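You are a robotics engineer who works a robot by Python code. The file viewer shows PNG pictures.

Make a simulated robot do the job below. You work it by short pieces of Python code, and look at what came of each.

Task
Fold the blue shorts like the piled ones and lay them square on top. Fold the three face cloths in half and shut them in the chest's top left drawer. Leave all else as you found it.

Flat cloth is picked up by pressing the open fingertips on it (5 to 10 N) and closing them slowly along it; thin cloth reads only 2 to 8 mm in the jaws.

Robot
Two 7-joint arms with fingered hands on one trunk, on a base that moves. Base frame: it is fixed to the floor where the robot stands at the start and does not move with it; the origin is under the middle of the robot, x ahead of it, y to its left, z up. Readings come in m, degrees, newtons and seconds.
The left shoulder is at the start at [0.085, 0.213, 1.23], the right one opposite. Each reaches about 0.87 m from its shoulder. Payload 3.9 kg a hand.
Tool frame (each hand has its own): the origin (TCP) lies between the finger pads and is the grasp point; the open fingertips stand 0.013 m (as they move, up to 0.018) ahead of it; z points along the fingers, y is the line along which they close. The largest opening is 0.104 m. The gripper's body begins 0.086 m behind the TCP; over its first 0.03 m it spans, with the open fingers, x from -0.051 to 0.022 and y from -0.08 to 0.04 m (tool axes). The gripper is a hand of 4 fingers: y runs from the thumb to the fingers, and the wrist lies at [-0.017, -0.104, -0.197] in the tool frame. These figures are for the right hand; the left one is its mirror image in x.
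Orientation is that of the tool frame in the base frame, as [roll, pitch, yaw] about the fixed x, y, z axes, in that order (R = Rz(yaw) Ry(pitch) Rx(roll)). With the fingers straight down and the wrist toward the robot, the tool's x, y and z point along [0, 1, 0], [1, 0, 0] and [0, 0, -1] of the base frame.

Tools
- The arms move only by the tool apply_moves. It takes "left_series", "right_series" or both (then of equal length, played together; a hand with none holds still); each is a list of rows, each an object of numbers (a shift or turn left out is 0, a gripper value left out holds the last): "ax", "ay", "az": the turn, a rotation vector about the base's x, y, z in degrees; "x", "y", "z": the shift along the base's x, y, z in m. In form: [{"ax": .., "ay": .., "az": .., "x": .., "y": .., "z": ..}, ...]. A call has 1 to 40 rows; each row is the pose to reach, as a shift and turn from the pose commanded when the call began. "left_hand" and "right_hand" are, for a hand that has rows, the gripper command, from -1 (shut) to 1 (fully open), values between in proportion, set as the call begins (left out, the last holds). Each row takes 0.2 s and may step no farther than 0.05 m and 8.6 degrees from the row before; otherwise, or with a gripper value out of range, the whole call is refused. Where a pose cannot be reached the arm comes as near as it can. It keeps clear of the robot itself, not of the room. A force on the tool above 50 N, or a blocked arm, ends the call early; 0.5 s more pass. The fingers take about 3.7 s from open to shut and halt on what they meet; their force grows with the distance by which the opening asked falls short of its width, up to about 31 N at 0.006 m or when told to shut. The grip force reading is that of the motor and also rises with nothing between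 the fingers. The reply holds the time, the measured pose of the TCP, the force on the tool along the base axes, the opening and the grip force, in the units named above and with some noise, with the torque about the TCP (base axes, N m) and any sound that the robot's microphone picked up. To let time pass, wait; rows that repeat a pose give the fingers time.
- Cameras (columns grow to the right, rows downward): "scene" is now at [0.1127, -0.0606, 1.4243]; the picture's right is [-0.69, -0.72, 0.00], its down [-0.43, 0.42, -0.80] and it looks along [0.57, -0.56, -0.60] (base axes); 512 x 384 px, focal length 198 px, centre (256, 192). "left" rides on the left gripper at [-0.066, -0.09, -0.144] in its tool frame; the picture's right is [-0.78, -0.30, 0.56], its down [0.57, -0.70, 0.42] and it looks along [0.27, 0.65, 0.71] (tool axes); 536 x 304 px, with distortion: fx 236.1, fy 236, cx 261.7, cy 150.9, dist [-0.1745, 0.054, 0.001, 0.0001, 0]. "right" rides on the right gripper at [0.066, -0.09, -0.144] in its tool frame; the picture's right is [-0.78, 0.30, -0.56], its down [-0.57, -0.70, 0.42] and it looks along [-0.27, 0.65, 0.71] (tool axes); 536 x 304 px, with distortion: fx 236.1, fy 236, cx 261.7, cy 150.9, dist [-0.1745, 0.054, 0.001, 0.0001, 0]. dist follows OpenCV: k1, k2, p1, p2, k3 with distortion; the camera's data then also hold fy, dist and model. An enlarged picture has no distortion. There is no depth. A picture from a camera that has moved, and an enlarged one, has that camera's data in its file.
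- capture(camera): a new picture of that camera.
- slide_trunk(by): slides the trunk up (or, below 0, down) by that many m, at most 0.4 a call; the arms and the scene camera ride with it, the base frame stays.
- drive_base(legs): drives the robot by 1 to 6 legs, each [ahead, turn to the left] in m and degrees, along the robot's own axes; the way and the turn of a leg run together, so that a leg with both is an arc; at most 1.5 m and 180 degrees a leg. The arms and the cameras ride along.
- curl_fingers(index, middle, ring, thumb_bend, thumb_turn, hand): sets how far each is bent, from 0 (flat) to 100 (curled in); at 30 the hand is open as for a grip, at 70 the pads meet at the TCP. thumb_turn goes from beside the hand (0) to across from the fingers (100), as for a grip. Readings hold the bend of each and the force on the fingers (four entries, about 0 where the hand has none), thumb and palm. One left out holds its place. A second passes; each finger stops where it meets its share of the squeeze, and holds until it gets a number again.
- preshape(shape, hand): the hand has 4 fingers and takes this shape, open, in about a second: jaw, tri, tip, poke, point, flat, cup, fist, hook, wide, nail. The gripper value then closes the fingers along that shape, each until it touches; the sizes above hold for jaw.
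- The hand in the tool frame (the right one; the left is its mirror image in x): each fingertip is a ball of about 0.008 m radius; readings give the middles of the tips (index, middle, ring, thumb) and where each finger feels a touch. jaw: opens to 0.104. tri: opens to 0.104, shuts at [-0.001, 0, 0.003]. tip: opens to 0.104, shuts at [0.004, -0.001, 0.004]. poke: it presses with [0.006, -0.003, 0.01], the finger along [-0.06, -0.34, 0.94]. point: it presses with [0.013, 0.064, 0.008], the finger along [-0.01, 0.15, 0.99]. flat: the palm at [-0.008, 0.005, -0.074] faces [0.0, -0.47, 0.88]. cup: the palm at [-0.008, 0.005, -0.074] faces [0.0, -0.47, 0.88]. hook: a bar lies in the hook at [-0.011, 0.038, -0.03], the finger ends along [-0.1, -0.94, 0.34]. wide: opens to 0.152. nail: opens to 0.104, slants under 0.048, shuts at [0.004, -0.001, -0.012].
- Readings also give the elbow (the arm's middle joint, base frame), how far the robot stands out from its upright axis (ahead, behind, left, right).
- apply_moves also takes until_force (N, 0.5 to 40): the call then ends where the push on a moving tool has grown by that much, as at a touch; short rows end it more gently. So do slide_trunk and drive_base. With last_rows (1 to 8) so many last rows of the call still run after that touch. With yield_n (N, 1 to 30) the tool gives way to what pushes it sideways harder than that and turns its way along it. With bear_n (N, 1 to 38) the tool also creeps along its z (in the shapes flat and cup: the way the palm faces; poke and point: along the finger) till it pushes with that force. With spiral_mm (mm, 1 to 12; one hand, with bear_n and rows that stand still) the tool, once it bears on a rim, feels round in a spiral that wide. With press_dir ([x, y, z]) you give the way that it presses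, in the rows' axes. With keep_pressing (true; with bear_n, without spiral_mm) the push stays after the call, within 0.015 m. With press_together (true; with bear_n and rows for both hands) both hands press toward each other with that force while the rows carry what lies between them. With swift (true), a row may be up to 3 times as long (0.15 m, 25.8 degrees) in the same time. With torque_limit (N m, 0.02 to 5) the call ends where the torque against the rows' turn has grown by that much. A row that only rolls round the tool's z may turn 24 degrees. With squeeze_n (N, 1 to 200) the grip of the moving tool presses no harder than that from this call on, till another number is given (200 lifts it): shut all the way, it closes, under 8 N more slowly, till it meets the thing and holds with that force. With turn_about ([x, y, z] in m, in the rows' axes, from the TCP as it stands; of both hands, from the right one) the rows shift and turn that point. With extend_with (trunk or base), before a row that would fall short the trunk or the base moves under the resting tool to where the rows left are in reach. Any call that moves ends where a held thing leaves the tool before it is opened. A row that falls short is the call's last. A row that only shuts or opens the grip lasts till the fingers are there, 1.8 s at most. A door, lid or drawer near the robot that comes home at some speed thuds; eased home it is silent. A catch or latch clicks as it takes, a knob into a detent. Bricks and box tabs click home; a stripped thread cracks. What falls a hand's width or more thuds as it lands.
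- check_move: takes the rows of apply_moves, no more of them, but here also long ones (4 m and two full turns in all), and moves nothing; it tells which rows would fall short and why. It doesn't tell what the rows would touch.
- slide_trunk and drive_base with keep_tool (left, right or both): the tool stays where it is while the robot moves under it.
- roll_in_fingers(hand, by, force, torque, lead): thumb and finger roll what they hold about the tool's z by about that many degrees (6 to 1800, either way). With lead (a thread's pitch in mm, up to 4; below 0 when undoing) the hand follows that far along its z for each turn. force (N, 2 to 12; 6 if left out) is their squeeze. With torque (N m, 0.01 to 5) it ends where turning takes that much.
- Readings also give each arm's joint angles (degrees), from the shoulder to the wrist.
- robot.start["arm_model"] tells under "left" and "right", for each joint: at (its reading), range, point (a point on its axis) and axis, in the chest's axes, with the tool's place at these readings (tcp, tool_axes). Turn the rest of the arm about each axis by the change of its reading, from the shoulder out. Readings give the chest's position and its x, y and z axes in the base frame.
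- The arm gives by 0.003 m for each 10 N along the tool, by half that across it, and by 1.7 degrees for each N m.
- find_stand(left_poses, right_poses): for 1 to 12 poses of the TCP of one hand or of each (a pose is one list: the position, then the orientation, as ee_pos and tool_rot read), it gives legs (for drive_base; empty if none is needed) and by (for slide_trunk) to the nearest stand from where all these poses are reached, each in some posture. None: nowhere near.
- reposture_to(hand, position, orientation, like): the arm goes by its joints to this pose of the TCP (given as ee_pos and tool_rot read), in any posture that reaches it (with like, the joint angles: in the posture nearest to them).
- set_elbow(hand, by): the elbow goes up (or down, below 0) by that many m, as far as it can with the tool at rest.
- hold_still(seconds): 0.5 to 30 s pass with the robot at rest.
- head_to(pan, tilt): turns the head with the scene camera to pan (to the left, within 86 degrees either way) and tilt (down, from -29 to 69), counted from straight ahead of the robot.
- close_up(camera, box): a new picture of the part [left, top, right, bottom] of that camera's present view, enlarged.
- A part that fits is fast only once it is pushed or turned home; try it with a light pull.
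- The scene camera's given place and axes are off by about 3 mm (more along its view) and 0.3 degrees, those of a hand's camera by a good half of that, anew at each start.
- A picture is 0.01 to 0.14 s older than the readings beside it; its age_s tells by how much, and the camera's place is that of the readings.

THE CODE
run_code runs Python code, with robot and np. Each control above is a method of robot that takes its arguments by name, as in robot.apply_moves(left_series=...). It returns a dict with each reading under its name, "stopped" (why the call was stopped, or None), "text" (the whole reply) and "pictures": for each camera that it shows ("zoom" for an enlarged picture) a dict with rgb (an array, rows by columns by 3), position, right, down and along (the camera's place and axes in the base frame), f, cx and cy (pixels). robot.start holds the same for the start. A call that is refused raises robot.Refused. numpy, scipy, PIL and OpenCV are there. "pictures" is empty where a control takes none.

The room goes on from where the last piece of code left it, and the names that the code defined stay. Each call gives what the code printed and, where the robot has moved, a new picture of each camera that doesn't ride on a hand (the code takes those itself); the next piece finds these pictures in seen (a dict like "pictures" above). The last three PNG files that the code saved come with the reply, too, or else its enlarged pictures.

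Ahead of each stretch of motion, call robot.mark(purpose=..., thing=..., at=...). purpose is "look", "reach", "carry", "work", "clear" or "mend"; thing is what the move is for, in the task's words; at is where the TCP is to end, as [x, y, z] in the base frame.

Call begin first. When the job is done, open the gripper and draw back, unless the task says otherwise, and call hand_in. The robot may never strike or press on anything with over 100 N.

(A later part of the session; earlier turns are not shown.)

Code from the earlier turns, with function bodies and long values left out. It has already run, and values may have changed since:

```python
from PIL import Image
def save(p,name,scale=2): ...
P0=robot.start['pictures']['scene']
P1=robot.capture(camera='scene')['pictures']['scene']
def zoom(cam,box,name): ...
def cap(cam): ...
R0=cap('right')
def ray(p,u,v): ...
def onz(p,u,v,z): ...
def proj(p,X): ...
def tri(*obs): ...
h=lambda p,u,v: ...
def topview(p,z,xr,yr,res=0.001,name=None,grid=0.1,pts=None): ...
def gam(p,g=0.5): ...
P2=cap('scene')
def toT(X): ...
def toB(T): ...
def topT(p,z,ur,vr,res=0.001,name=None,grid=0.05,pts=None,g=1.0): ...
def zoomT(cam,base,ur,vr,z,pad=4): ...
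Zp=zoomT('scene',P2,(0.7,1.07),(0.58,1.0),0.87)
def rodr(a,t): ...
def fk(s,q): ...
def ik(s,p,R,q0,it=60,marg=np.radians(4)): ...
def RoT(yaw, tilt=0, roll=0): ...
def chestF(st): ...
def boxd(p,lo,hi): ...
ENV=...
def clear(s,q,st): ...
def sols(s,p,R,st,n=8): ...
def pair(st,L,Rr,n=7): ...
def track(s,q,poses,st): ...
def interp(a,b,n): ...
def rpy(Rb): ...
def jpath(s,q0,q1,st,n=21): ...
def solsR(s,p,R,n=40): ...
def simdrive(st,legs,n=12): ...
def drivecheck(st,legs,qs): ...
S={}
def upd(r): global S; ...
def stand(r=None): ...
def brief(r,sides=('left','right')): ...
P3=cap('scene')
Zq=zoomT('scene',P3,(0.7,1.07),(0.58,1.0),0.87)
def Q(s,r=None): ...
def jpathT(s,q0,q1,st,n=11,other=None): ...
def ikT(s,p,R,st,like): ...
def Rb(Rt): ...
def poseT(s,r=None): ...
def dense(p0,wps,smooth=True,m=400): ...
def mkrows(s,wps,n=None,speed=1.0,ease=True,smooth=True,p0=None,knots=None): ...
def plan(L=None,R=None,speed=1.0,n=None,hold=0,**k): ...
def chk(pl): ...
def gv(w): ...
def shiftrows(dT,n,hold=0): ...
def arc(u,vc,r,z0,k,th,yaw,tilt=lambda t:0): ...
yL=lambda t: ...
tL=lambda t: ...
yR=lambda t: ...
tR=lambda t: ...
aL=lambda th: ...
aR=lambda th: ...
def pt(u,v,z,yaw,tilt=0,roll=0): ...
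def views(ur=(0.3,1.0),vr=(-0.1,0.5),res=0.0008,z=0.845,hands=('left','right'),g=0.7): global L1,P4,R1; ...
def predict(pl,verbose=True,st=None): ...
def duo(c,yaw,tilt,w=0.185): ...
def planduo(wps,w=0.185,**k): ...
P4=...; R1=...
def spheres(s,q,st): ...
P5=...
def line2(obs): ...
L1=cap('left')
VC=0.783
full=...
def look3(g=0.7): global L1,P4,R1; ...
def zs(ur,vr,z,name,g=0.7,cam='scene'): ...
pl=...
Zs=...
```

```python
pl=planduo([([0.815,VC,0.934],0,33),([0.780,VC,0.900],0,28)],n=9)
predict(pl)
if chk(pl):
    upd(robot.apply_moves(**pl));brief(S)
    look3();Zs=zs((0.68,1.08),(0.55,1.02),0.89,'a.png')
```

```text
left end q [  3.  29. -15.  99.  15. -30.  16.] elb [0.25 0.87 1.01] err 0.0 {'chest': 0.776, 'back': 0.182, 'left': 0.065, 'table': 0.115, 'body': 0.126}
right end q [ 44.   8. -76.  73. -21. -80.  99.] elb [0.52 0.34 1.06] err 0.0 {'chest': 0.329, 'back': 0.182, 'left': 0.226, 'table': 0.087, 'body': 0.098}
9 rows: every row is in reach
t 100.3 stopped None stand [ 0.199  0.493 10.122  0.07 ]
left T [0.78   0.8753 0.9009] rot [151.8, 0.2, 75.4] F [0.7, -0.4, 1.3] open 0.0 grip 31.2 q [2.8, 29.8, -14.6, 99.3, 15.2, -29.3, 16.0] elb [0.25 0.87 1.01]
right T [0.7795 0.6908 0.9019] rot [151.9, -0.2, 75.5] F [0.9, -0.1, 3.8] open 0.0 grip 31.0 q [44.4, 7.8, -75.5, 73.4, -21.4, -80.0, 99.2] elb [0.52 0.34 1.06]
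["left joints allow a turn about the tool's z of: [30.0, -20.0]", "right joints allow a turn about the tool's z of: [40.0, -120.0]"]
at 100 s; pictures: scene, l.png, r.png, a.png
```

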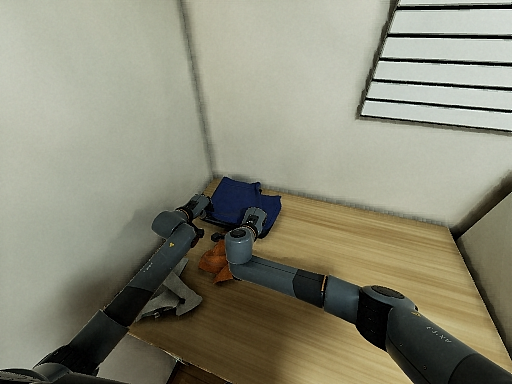

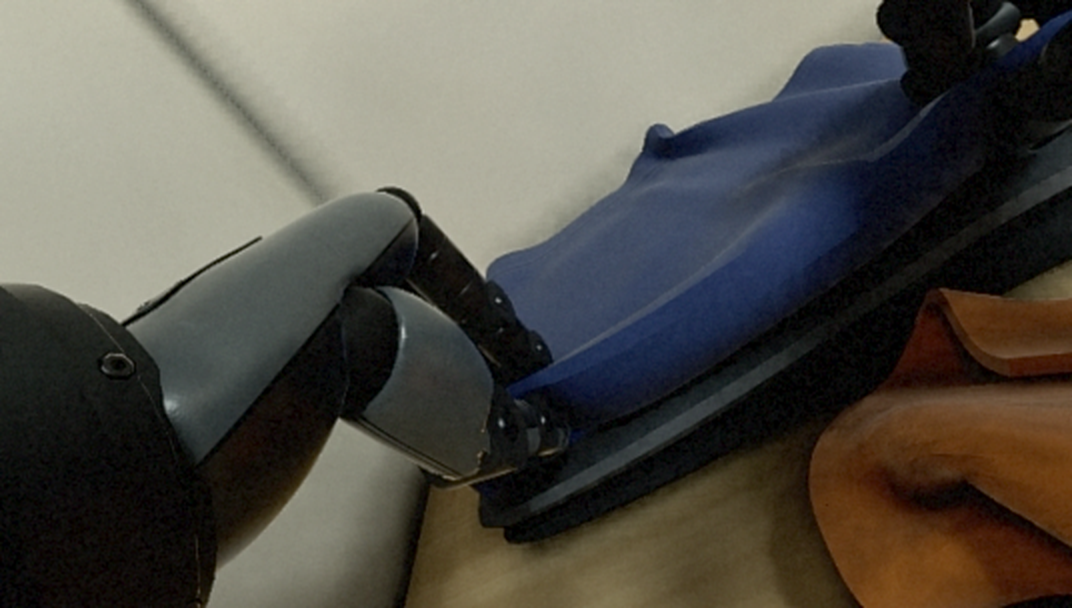

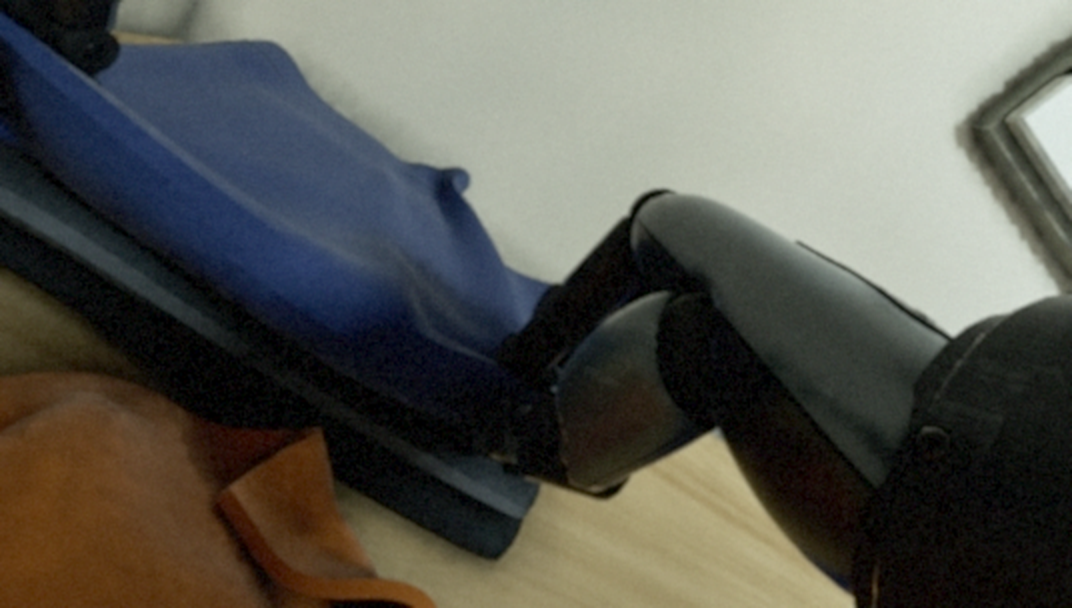

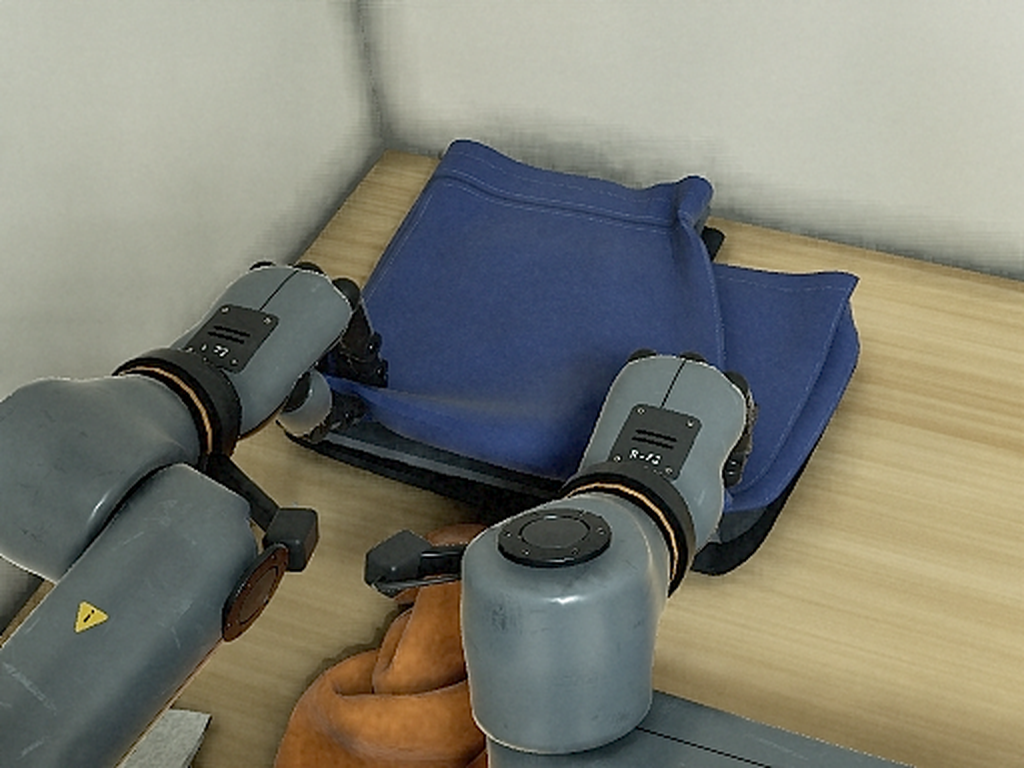

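```python
robot.mark(purpose="clear",thing="the blue shorts",at=toB([0.68,0.55,1.03]).tolist())
pl=planduo([([0.773,VC,0.906],0,28)],n=2)
upd(robot.apply_moves(**pl))
pl=planduo([([0.764,VC,0.917],0,28)],n=8,ease=False)
upd(robot.apply_moves(**pl,left_hand=gv(0.045),right_hand=gv(0.045)));brief(S)
pl=plan(L=[pt(.735,.875,.965,0,26),pt(.70,.85,1.05,0,20)],R=[pt(.735,.69,.965,0,26),pt(.68,.52,1.04,10,15)],n=9)
predict(pl)
if chk(pl):
    upd(robot.apply_moves(**pl));brief(S)
    look3();Zs=zs((0.68,1.08),(0.55,1.02),0.89,'a.png')
```

```text
t 103.3 stopped None stand [ 0.199  0.493 10.127  0.07 ]
left T [0.7641 0.8752 0.9173] rot [152.3, 0.2, 75.6] F [0.4, -0.2, 0.1] open 0.0445 grip 0.0 q [0.1, 31.4, -13.5, 104.9, 15.4, -32.5, 17.0] elb [0.23 0.87 1.02]
right T [0.7645 0.69   0.916 ] rot [152.4, 0.0, 75.5] F [-0.4, 0.0, 0.0] open 0.0451 grip 0.1 q [43.4, 8.5, -74.7, 78.3, -21.5, -83.4, 96.8] elb [0.51 0.33 1.06]
["left joints allow a turn about the tool's z of: [30.0, -20.0]", "right joints allow a turn about the tool's z of: [40.0, -110.0]"]
left end q [ -1.  43.  -7. 131.  25. -62.  25.] elb [0.22 0.92 1.05] err 0.0 {'chest': 0.777, 'back': 0.27, 'left': 0.023, 'table': 0.144, 'body': 0.148}
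right end q [ 27.  39. -55. 136.  -5. -95.  70.] elb [0.48 0.16 1.06] err 0.0 {'chest': 0.169, 'back': 0.274, 'left': 0.227, 'table': 0.124, 'body': 0.088}
9 rows: every row is in reach
t 106.2 stopped None stand [ 0.199  0.493 10.133  0.07 ]
left T [0.6995 0.8498 1.0503] rot [159.7, 0.0, 75.8] F [0.5, -0.1, 0.1] open 0.0445 grip 0.1 q [-0.8, 44.2, -7.1, 131.6, 24.9, -61.3, 26.3] elb [0.22 0.92 1.06]
right T [0.6796 0.5201 1.0402] rot [164.7, 0.2, 85.8] F [-0.5, 0.0, -0.1] open 0.0451 grip 0.0 q [27.7, 40.1, -56.2, 136.7, -4.2, -95.1, 70.8] elb [0.48 0.16 1.07]
["left joints allow a turn about the tool's z of: [220.0, -110.0]", "right joints allow a turn about the tool's z of: [50.0, -280.0]"]
at 106 s; pictures: scene, l.png, r.png, a.png
```

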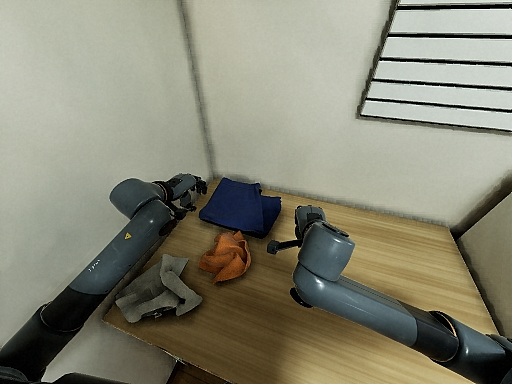

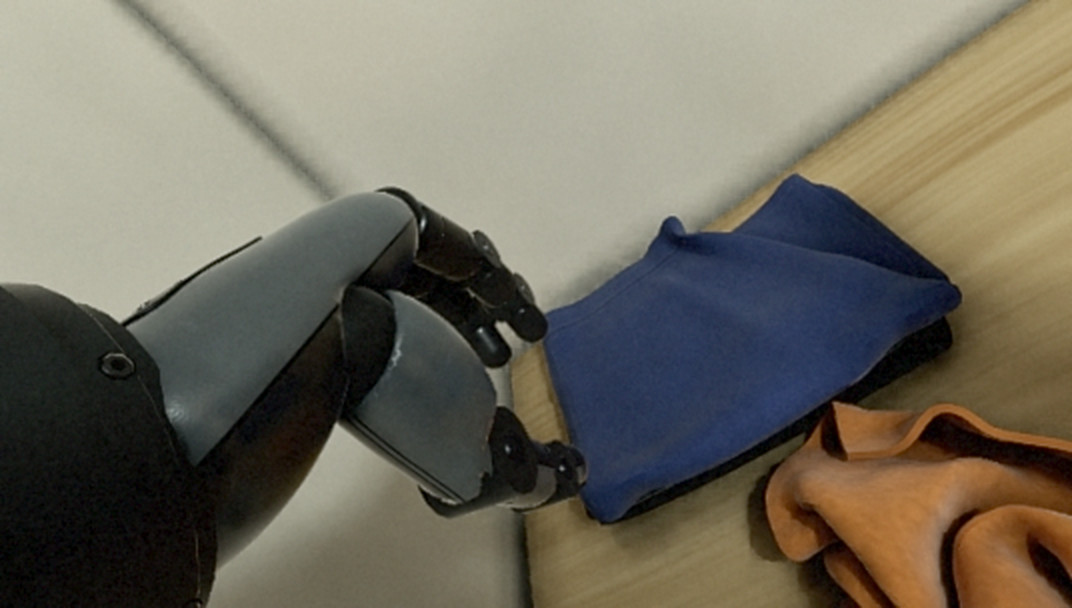

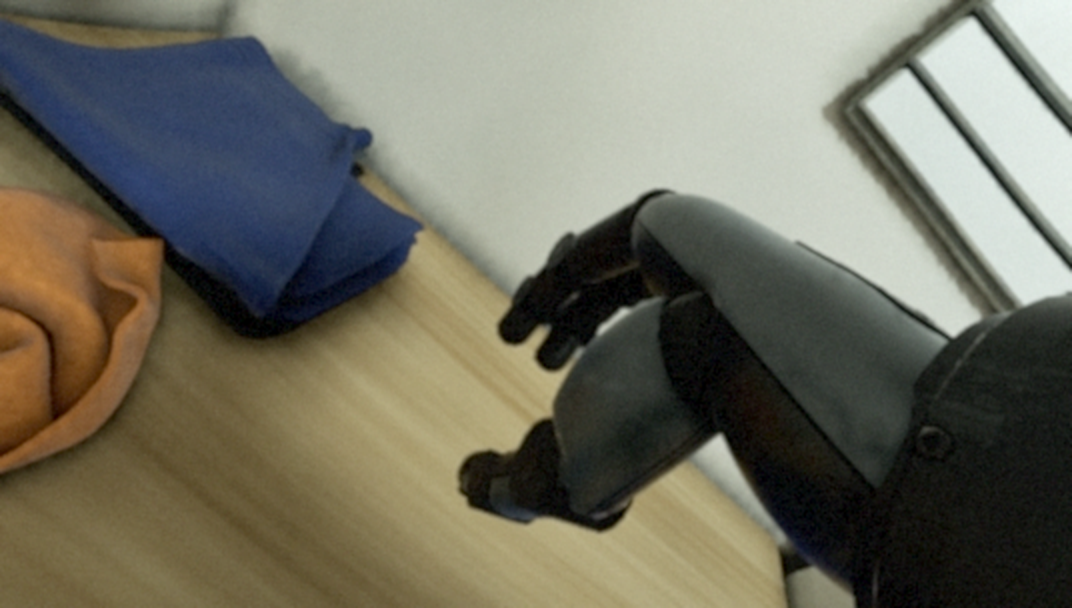

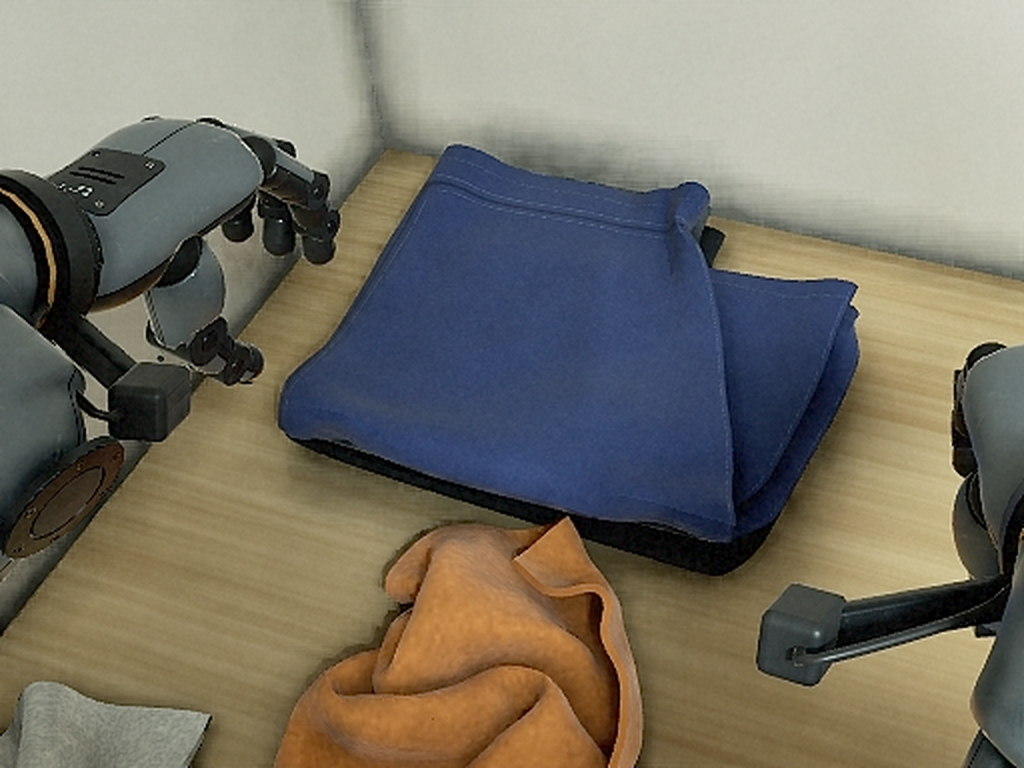

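```python
topT(Zs,0.888,(0.68,1.08),(0.55,1.02),0.0005,'t1.png',g=0.7)
Zw=zs((0.36,0.62),(0.72,1.01),0.86,'z1.png',g=0.6)
Zo=zs((0.53,0.78),(0.63,0.87),0.86,'z2.png',g=0.8)
```

```text
at 106 s; pictures: t1.png, z1.png, z2.png
```

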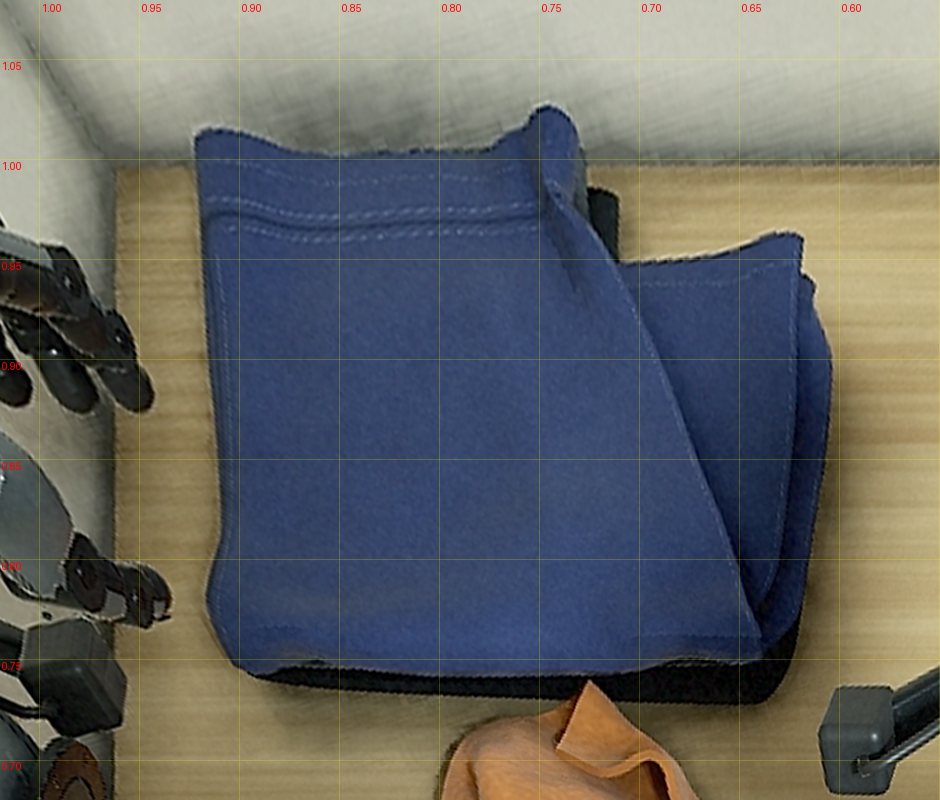

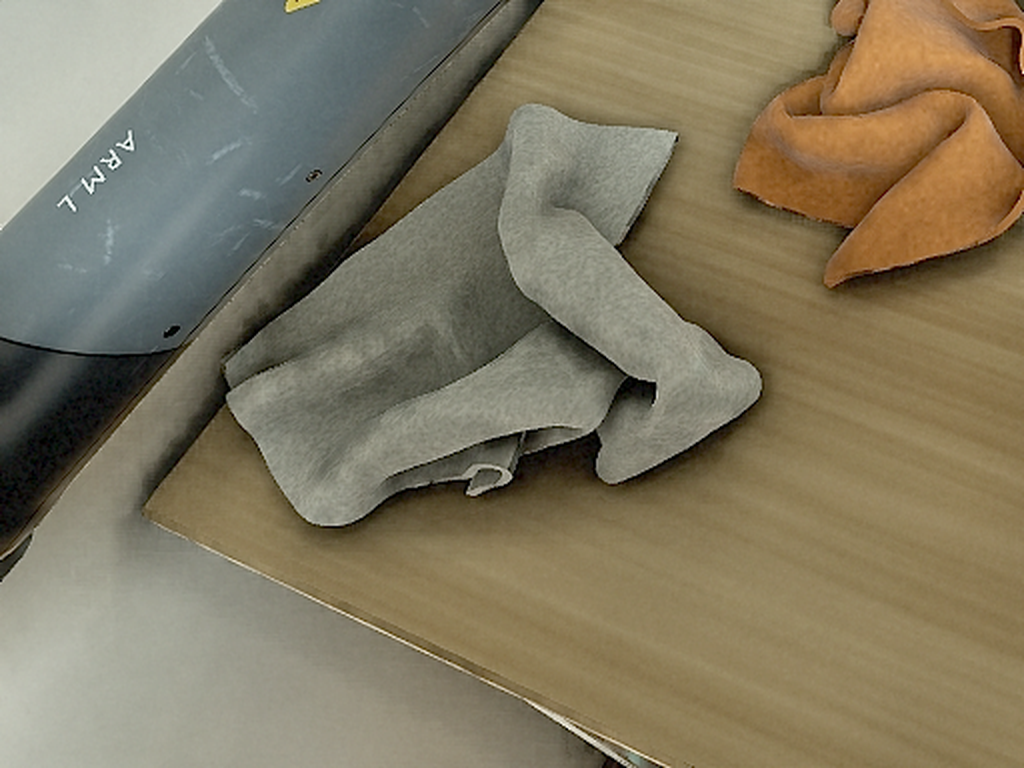

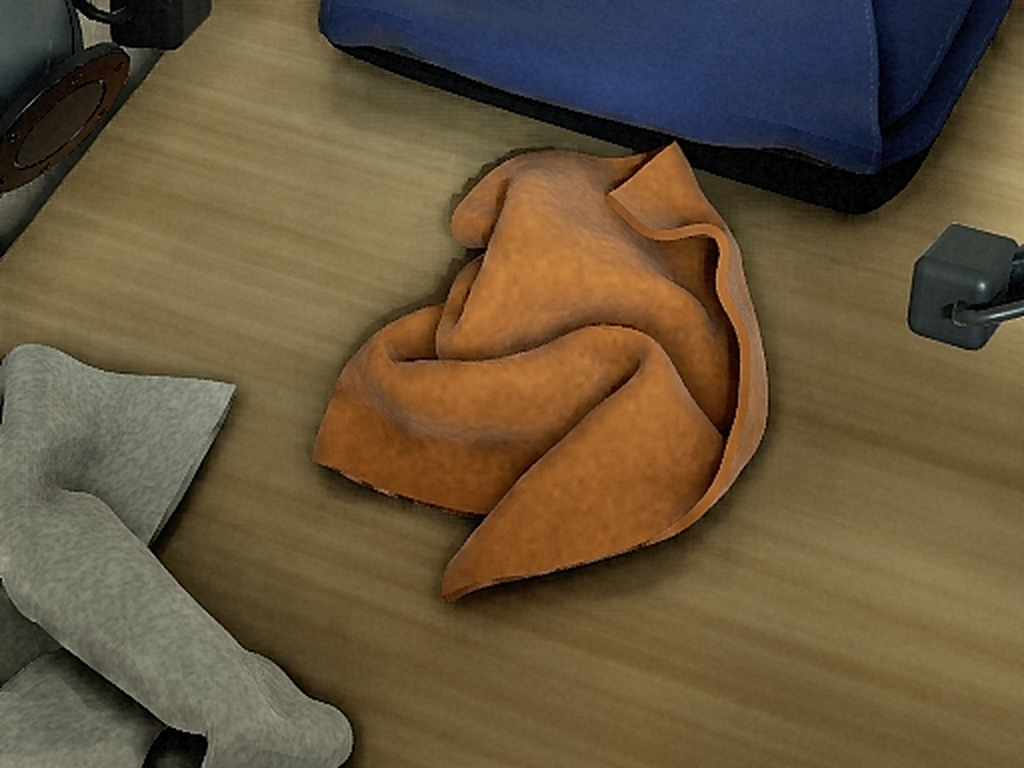

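```python
Image.fromarray(np.asarray(P0['rgb'])[70:170,230:420].astype(np.uint8)).resize((1140,600),Image.LANCZOS).save('z1.png')
Image.fromarray(np.asarray(R0['rgb'])[90:220,230:400].astype(np.uint8)).resize((1020,780),Image.LANCZOS).save('z2.png')
```

```text
at 106 s; pictures: z1.png, z2.png
```

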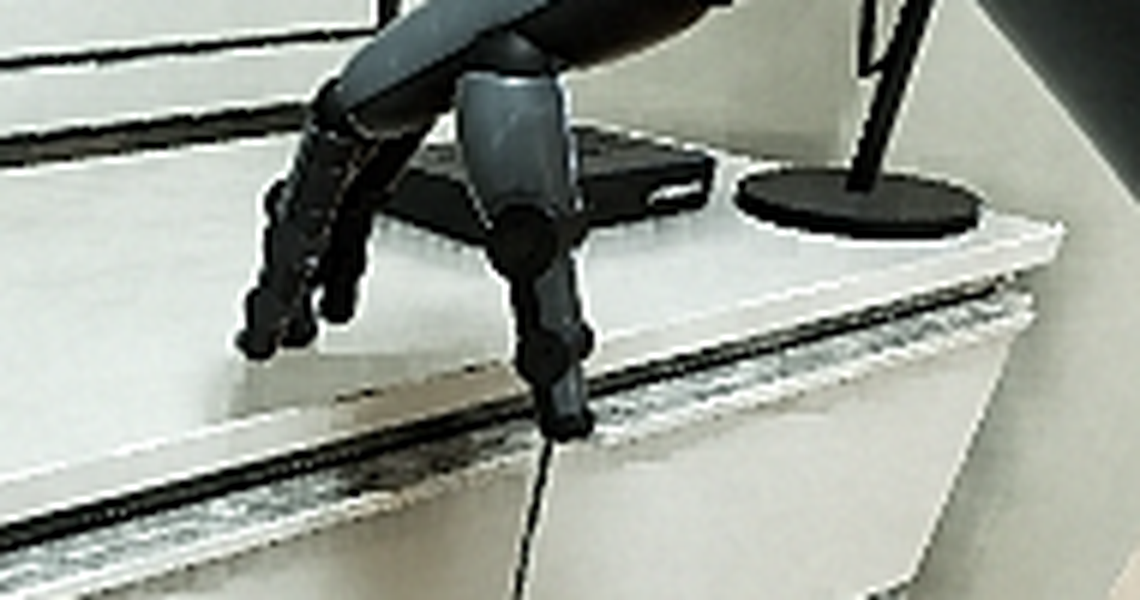

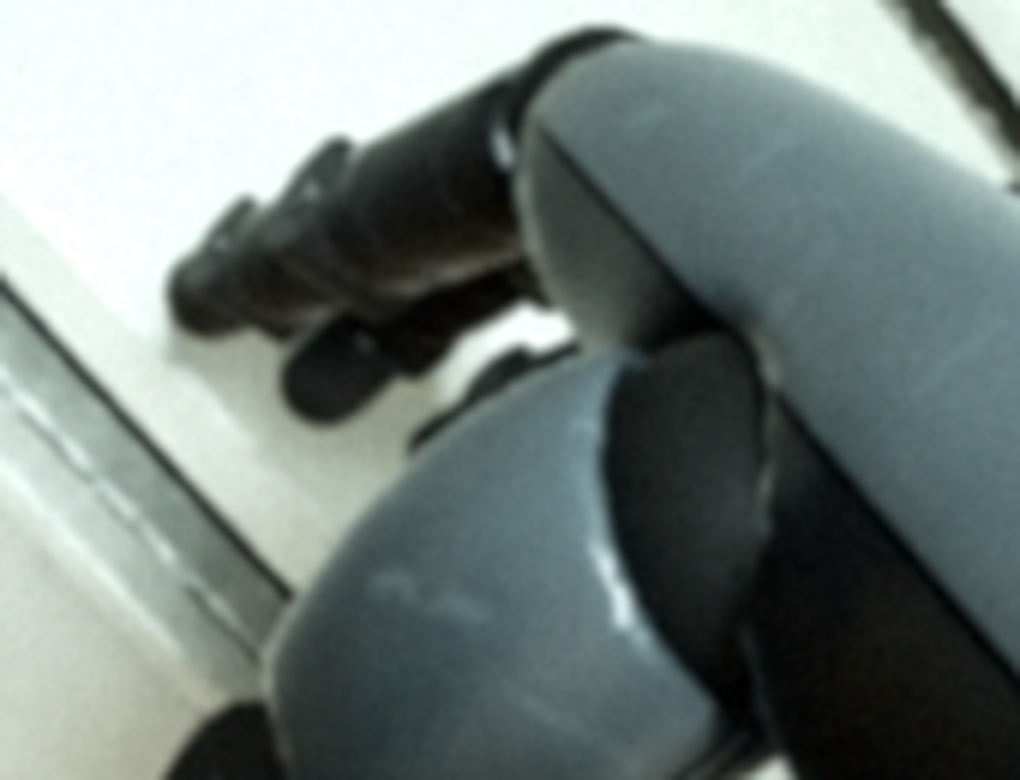

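```python
print('A',[ (toT(x[0]),x[1]) for x in [tri(h(Zo,450,600),h(P3,368,427),h(P1,310,349),h(P2,609,238))]],toT(onz(*h(Zo,450,600),0.845)))
print('B',[ (toT(x[0]),x[1]) for x in [tri(h(Zo,315,460),h(P3,341,404),h(P1,291,332))]],toT(onz(*h(Zo,315,460),0.845)))
print('C',[ (toT(x[0]),x[1]) for x in [tri(h(Zo,610,195),h(Zq,512,580),h(L1,848,460))]])
print('P',[ (toT(x[0]),x[1]) for x in [tri(h(Zo,675,142),h(Zq,572,538),h(L1,835,402))]])
P5=cap('scene');Z=zoomT('scene',P5,(0.36,0.78),(0.6,1.0),0.85)
topT(Z,0.846,(0.35,0.8),(0.58,1.03),0.0005,'t1.png',g=0.65)
Za=zs((0.53,0.63),(0.69,0.85),0.85,'z1.png',g=0.6)
```

```text
A [(array([0.5519, 0.7398, 0.8484]), [0.0043, 0.005, 0.0071, 0.0053])] [0.5487 0.7418 0.845 ]
B [(array([0.5817, 0.8152, 0.8518]), [0.0029, 0.0039, 0.0014])] [0.5813 0.8176 0.845 ]
C [(array([0.7238, 0.7537, 0.8568]), [0.0021, 0.0011, 0.0024])]
P [(array([0.7632, 0.7375, 0.8523]), [0.0009, 0.0007, 0.0002])]
at 106 s; pictures: t1.png, z1.png
```

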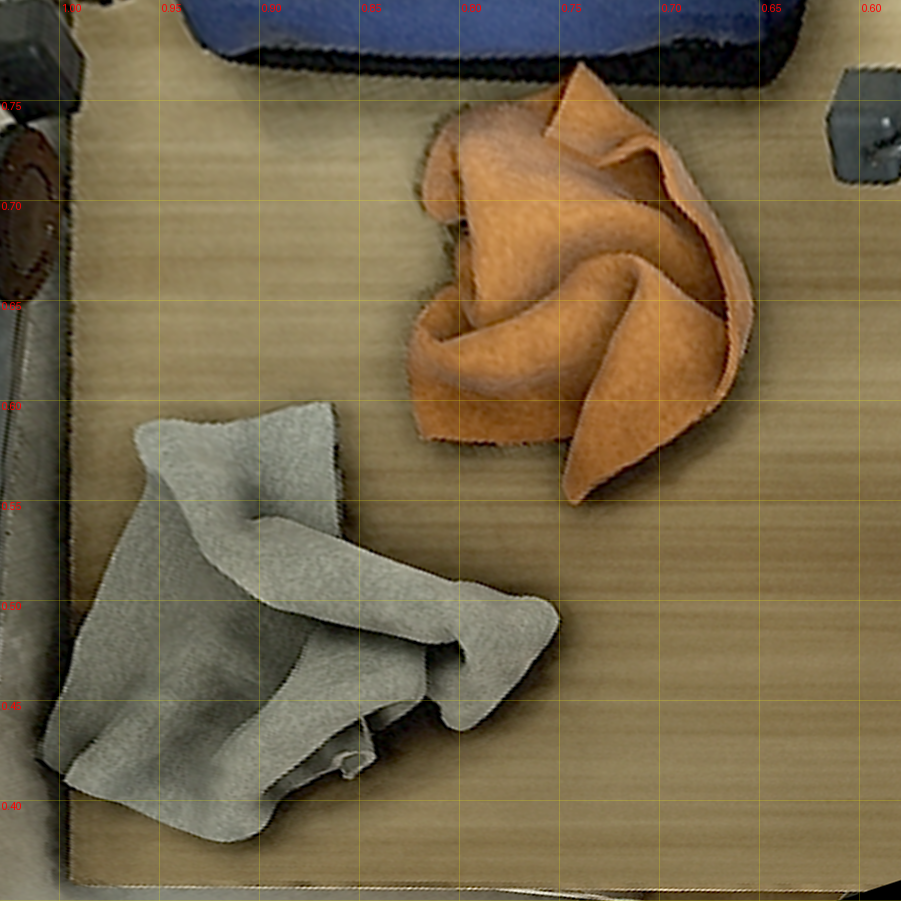

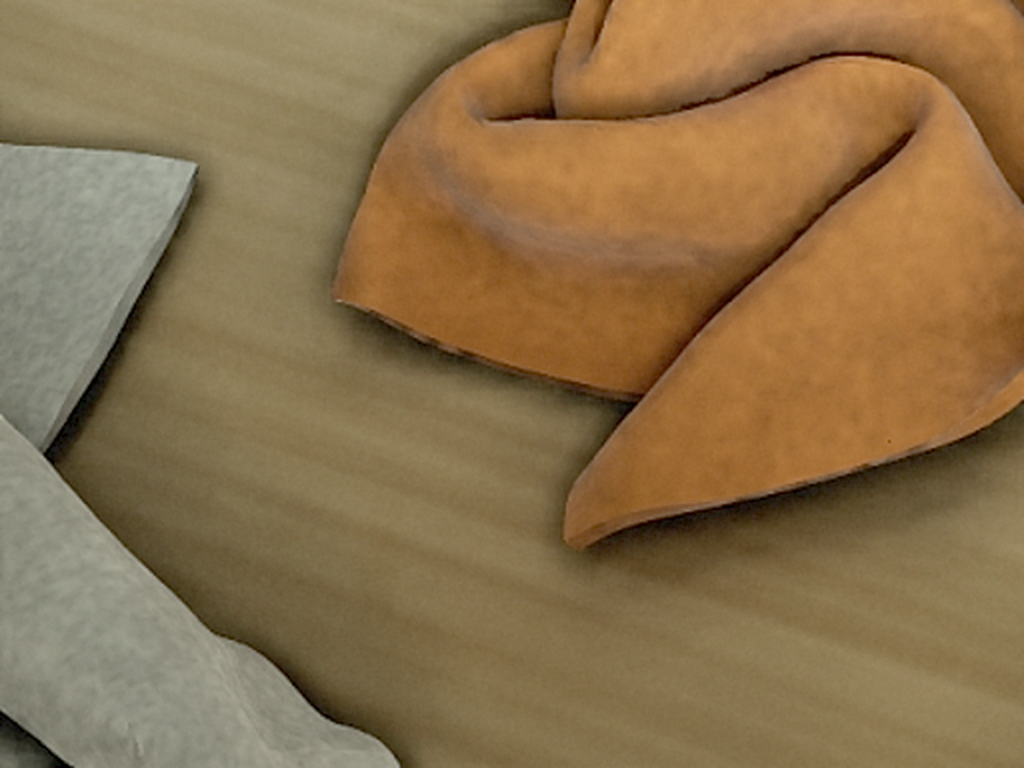

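```python
def cu(cam,box,name,g=0.7,s=2):
    Z=robot.close_up(camera=cam,box=[int(b) for b in box])['pictures']['zoom']
    Image.fromarray(gam(Z,g)).resize((Z['rgb'].shape[1]*s,Z['rgb'].shape[0]*s),Image.LANCZOS).save(name);return Z
ZL=cu('left',[365,185,536,304],'z1.png')
ZR=cu('right',[0,80,130,250],'z2.png')
ZS=zs((0.67,0.77),(0.66,0.83),0.855,'z3.png',g=0.7)
```

```text
at 106 s; pictures: z1.png, z2.png, z3.png
```

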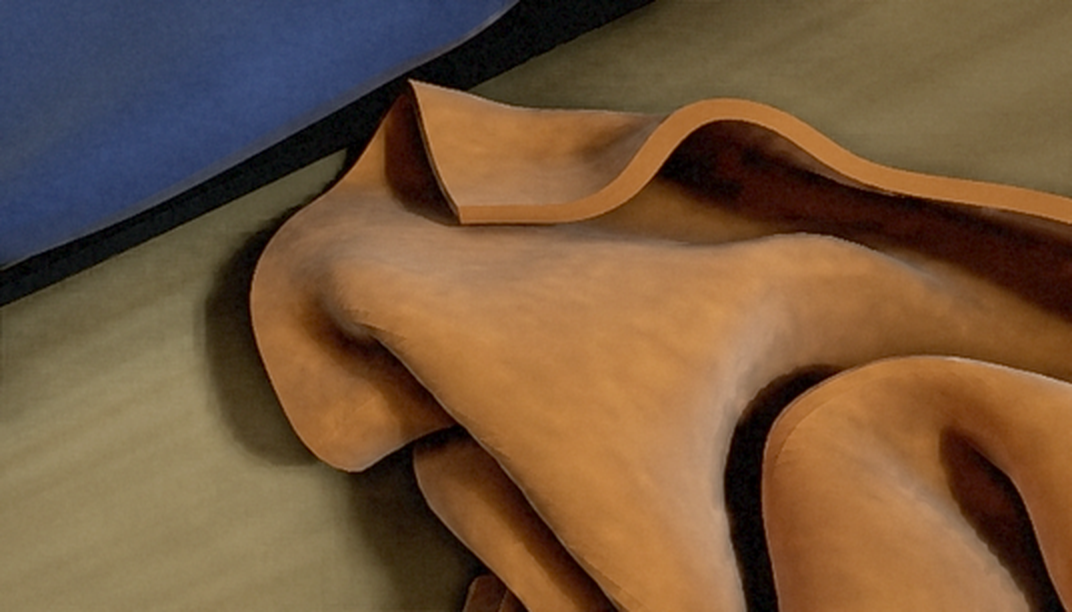

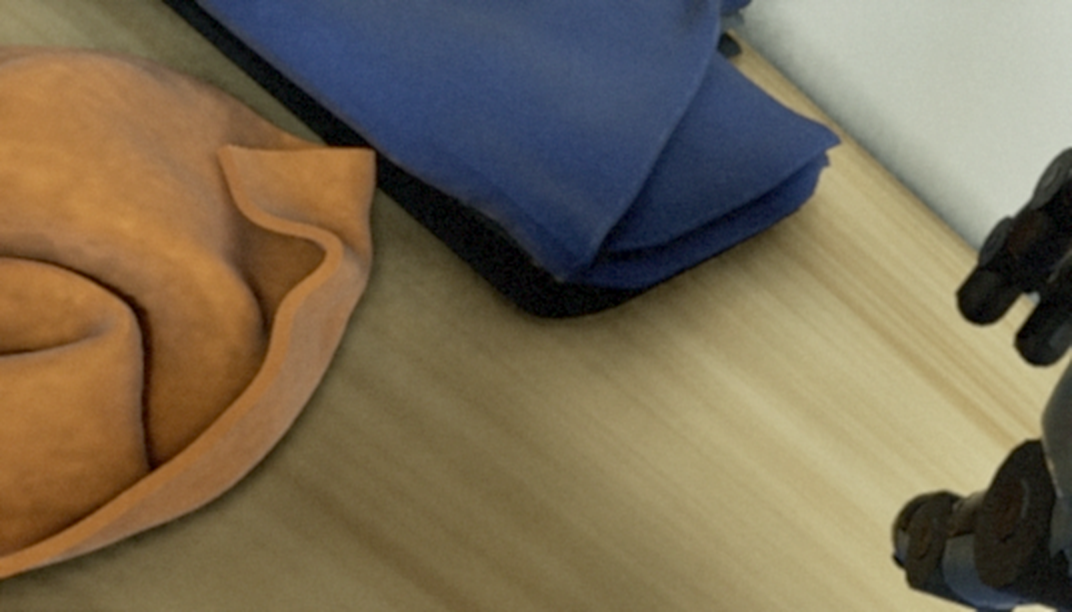

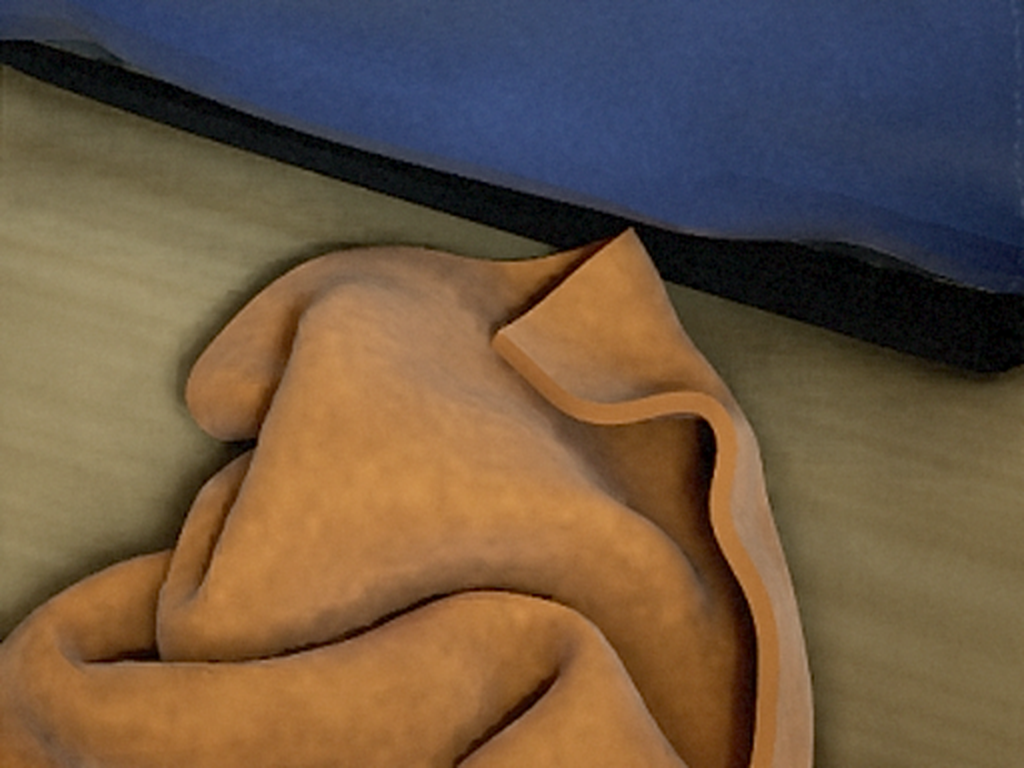

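```python
print('C',[(toT(x[0]),x[1]) for x in [tri(h(ZL,459,214),h(ZR,224,149),h(ZS,497,336))]])
print('P',[(toT(x[0]),x[1]) for x in [tri(h(ZL,411,79),h(ZR,374,150),h(ZS,631,229))]])
legs=[[-0.19,0],[0,-48],[0.16,0],[0,40]]
end,cl=drivecheck(stand(),legs,{'left':Q('left'),'right':Q('right')});print(end,cl)
tr=simdrive(stand(),legs);m=9
for s_ in tr:
    p,r,_=spheres('left',Q('left'),s_);m=min(m,(boxd(p,[-0.8,0.92,1.11],[0.02,1.01,1.17])-r).min())
print('rail',m)
```

```text
C [(array([0.7093, 0.7525, 0.879 ]), [0.0038, 0.0059, 0.0076])]
P [(array([0.7503, 0.7383, 0.8714]), [0.0031, 0.0057, 0.0078])]
[0.139 0.361 2.133 0.07 ] {'chest': 0.018, 'left': 0.022, 'back': 0.232, 'table': 0.157}
rail 0.001371786069943079
at 106 s; pictures: none, as the robot has not moved
```

```python
robot.mark(purpose="reach",thing="the orange face cloth's near corner",at=toB([0.565,0.737,0.853]).tolist())
upd(robot.set_elbow(hand='left',by=-0.05));brief(S,('left',))
legs=[[-0.24,0],[0,-40],[0.17,0],[0,33]]
end,cl=drivecheck(stand(),legs,{'left':Q('left'),'right':Q('right')});print(end,cl)
def railcheck(legs):
    m=9
    for s_ in simdrive(stand(),legs):
        p,r,_=spheres('left',Q('left'),s_);m=min(m,(boxd(p,[-0.8,0.92,1.11],[0.02,1.01,1.17])-r).min())
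    return m
m=railcheck(legs);print('rail',m)
if min(cl.values())>0.04 and m>0.04:
    upd(robot.drive_base(legs=legs));brief(S)
    upd(robot.head_to(pan=8,tilt=45))
    look3()
```

```text
t 107.2 stopped None stand [ 0.2    0.492 10.127  0.069]
left T [0.6997 0.8491 1.0504] rot [159.7, 0.1, 75.4] F [0.5, 0.0, 0.1] open 0.0445 grip 0.1 q [0.9, 26.7, -1.9, 131.1, 22.1, -69.7, 11.3] elb [0.24 0.86 1.01]
[0.111 0.365 3.127 0.069] {'chest': 0.077, 'left': 0.091, 'back': 0.26, 'table': 0.108}
rail 0.07792833010380132
t 113.9 stopped None stand [0.106 0.368 3.954 0.069]
left T [0.6416 0.6693 1.0498] rot [159.9, 0.0, 69.5] F [0.5, -0.1, 0.1] open 0.0445 grip 0.1 q [1.0, 26.8, -2.2, 131.1, 21.6, -70.0, 11.8] elb [0.19 0.73 1.01]
right T [0.5857 0.3441 1.0407] rot [164.7, 0.2, 79.6] F [-0.4, 0.1, 0.0] open 0.0451 grip 0.0 q [27.7, 39.9, -56.2, 136.8, -4.3, -95.2, 70.7] elb [0.35 0.01 1.07]
at 115 s; pictures: scene, l.png, r.png, a.png
```

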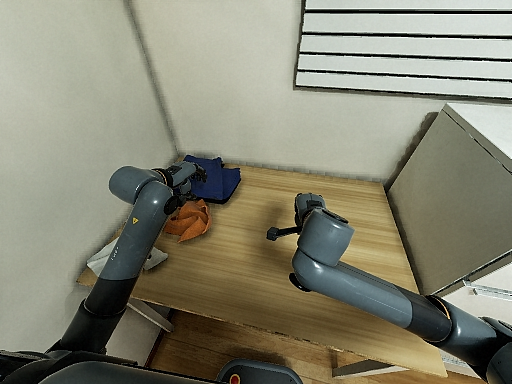

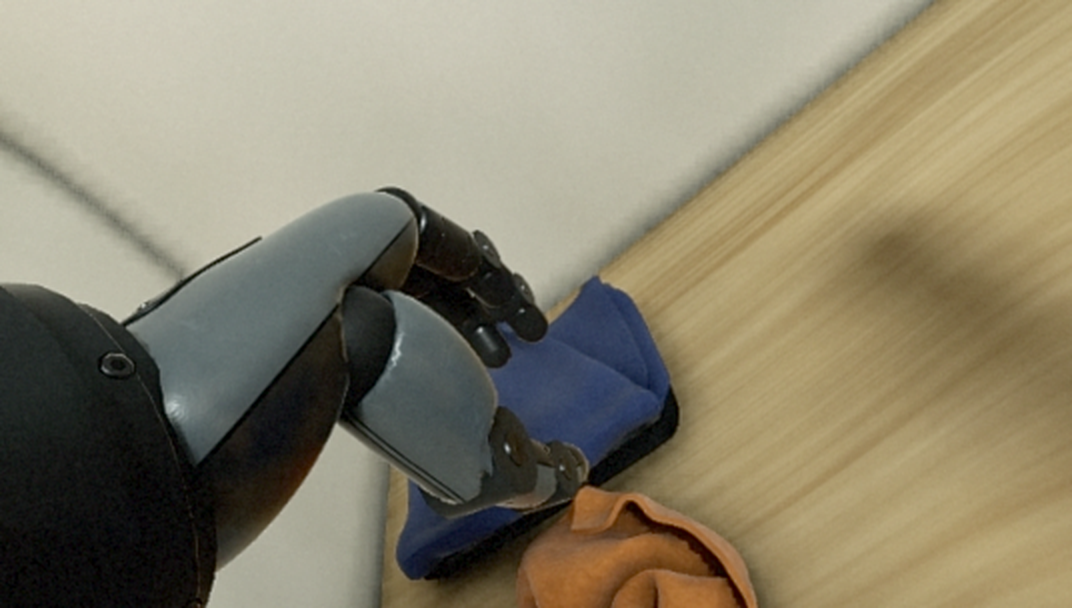

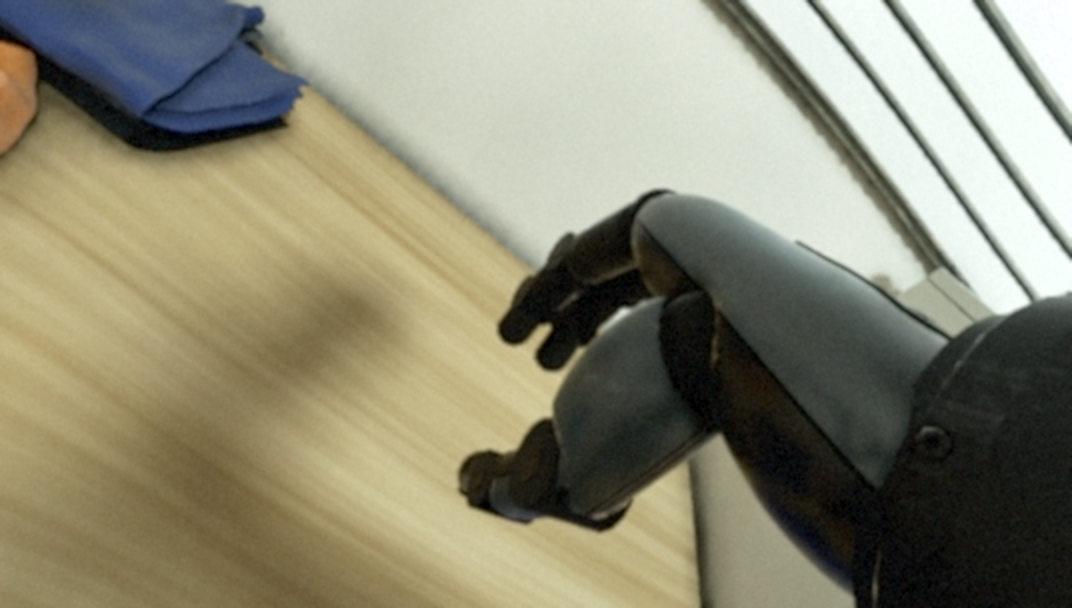

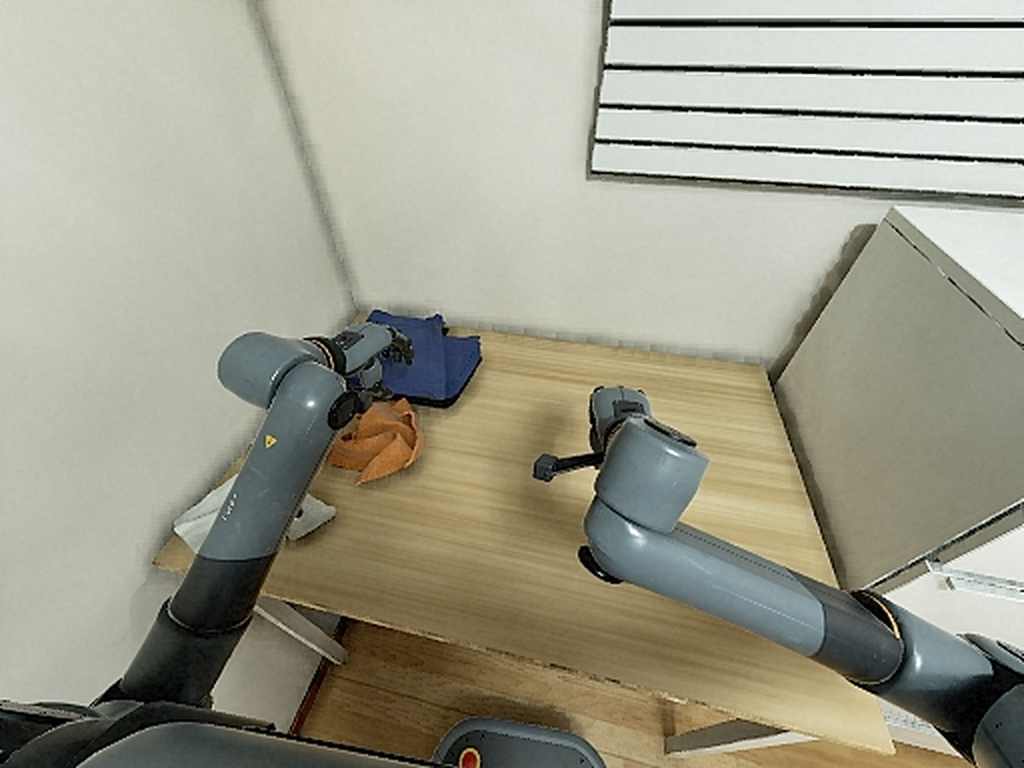

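```python
pl=plan(L=[pt(.575,.73,.96,-10,6),pt(.548,.742,.905,-15)])
predict(pl)
if chk(pl):
    upd(robot.apply_moves(**pl,left_hand=gv(0.04)));brief(S,('left',))
    L1=cap('left');Image.fromarray(gam(L1,0.7)).resize((1072,608),Image.LANCZOS).save('l.png')
    ZL=cu('left',[220,150,400,280],'z1.png')
```

```text
left end q [-13.  34.   4. 124.  40. -70.  -7.] elb [0.11 0.75 1.03] err 0.0 {'chest': 0.681, 'back': 0.392, 'left': 0.172, 'table': 0.165, 'body': 0.138}
5 rows: every row is in reach
t 116.4 stopped None stand [0.106 0.368 3.961 0.069]
left T [0.5474 0.7418 0.9048] rot [-179.8, -0.2, 60.7] F [0.4, -0.1, 0.3] open 0.0397 grip 0.1 q [-13.6, 34.3, 3.6, 123.9, 40.3, -70.1, -6.4] elb [0.11 0.76 1.03]
["left joints allow a turn about the tool's z of: [200.0, -130.0]"]
at 116 s; pictures: scene, l.png, z1.png
```

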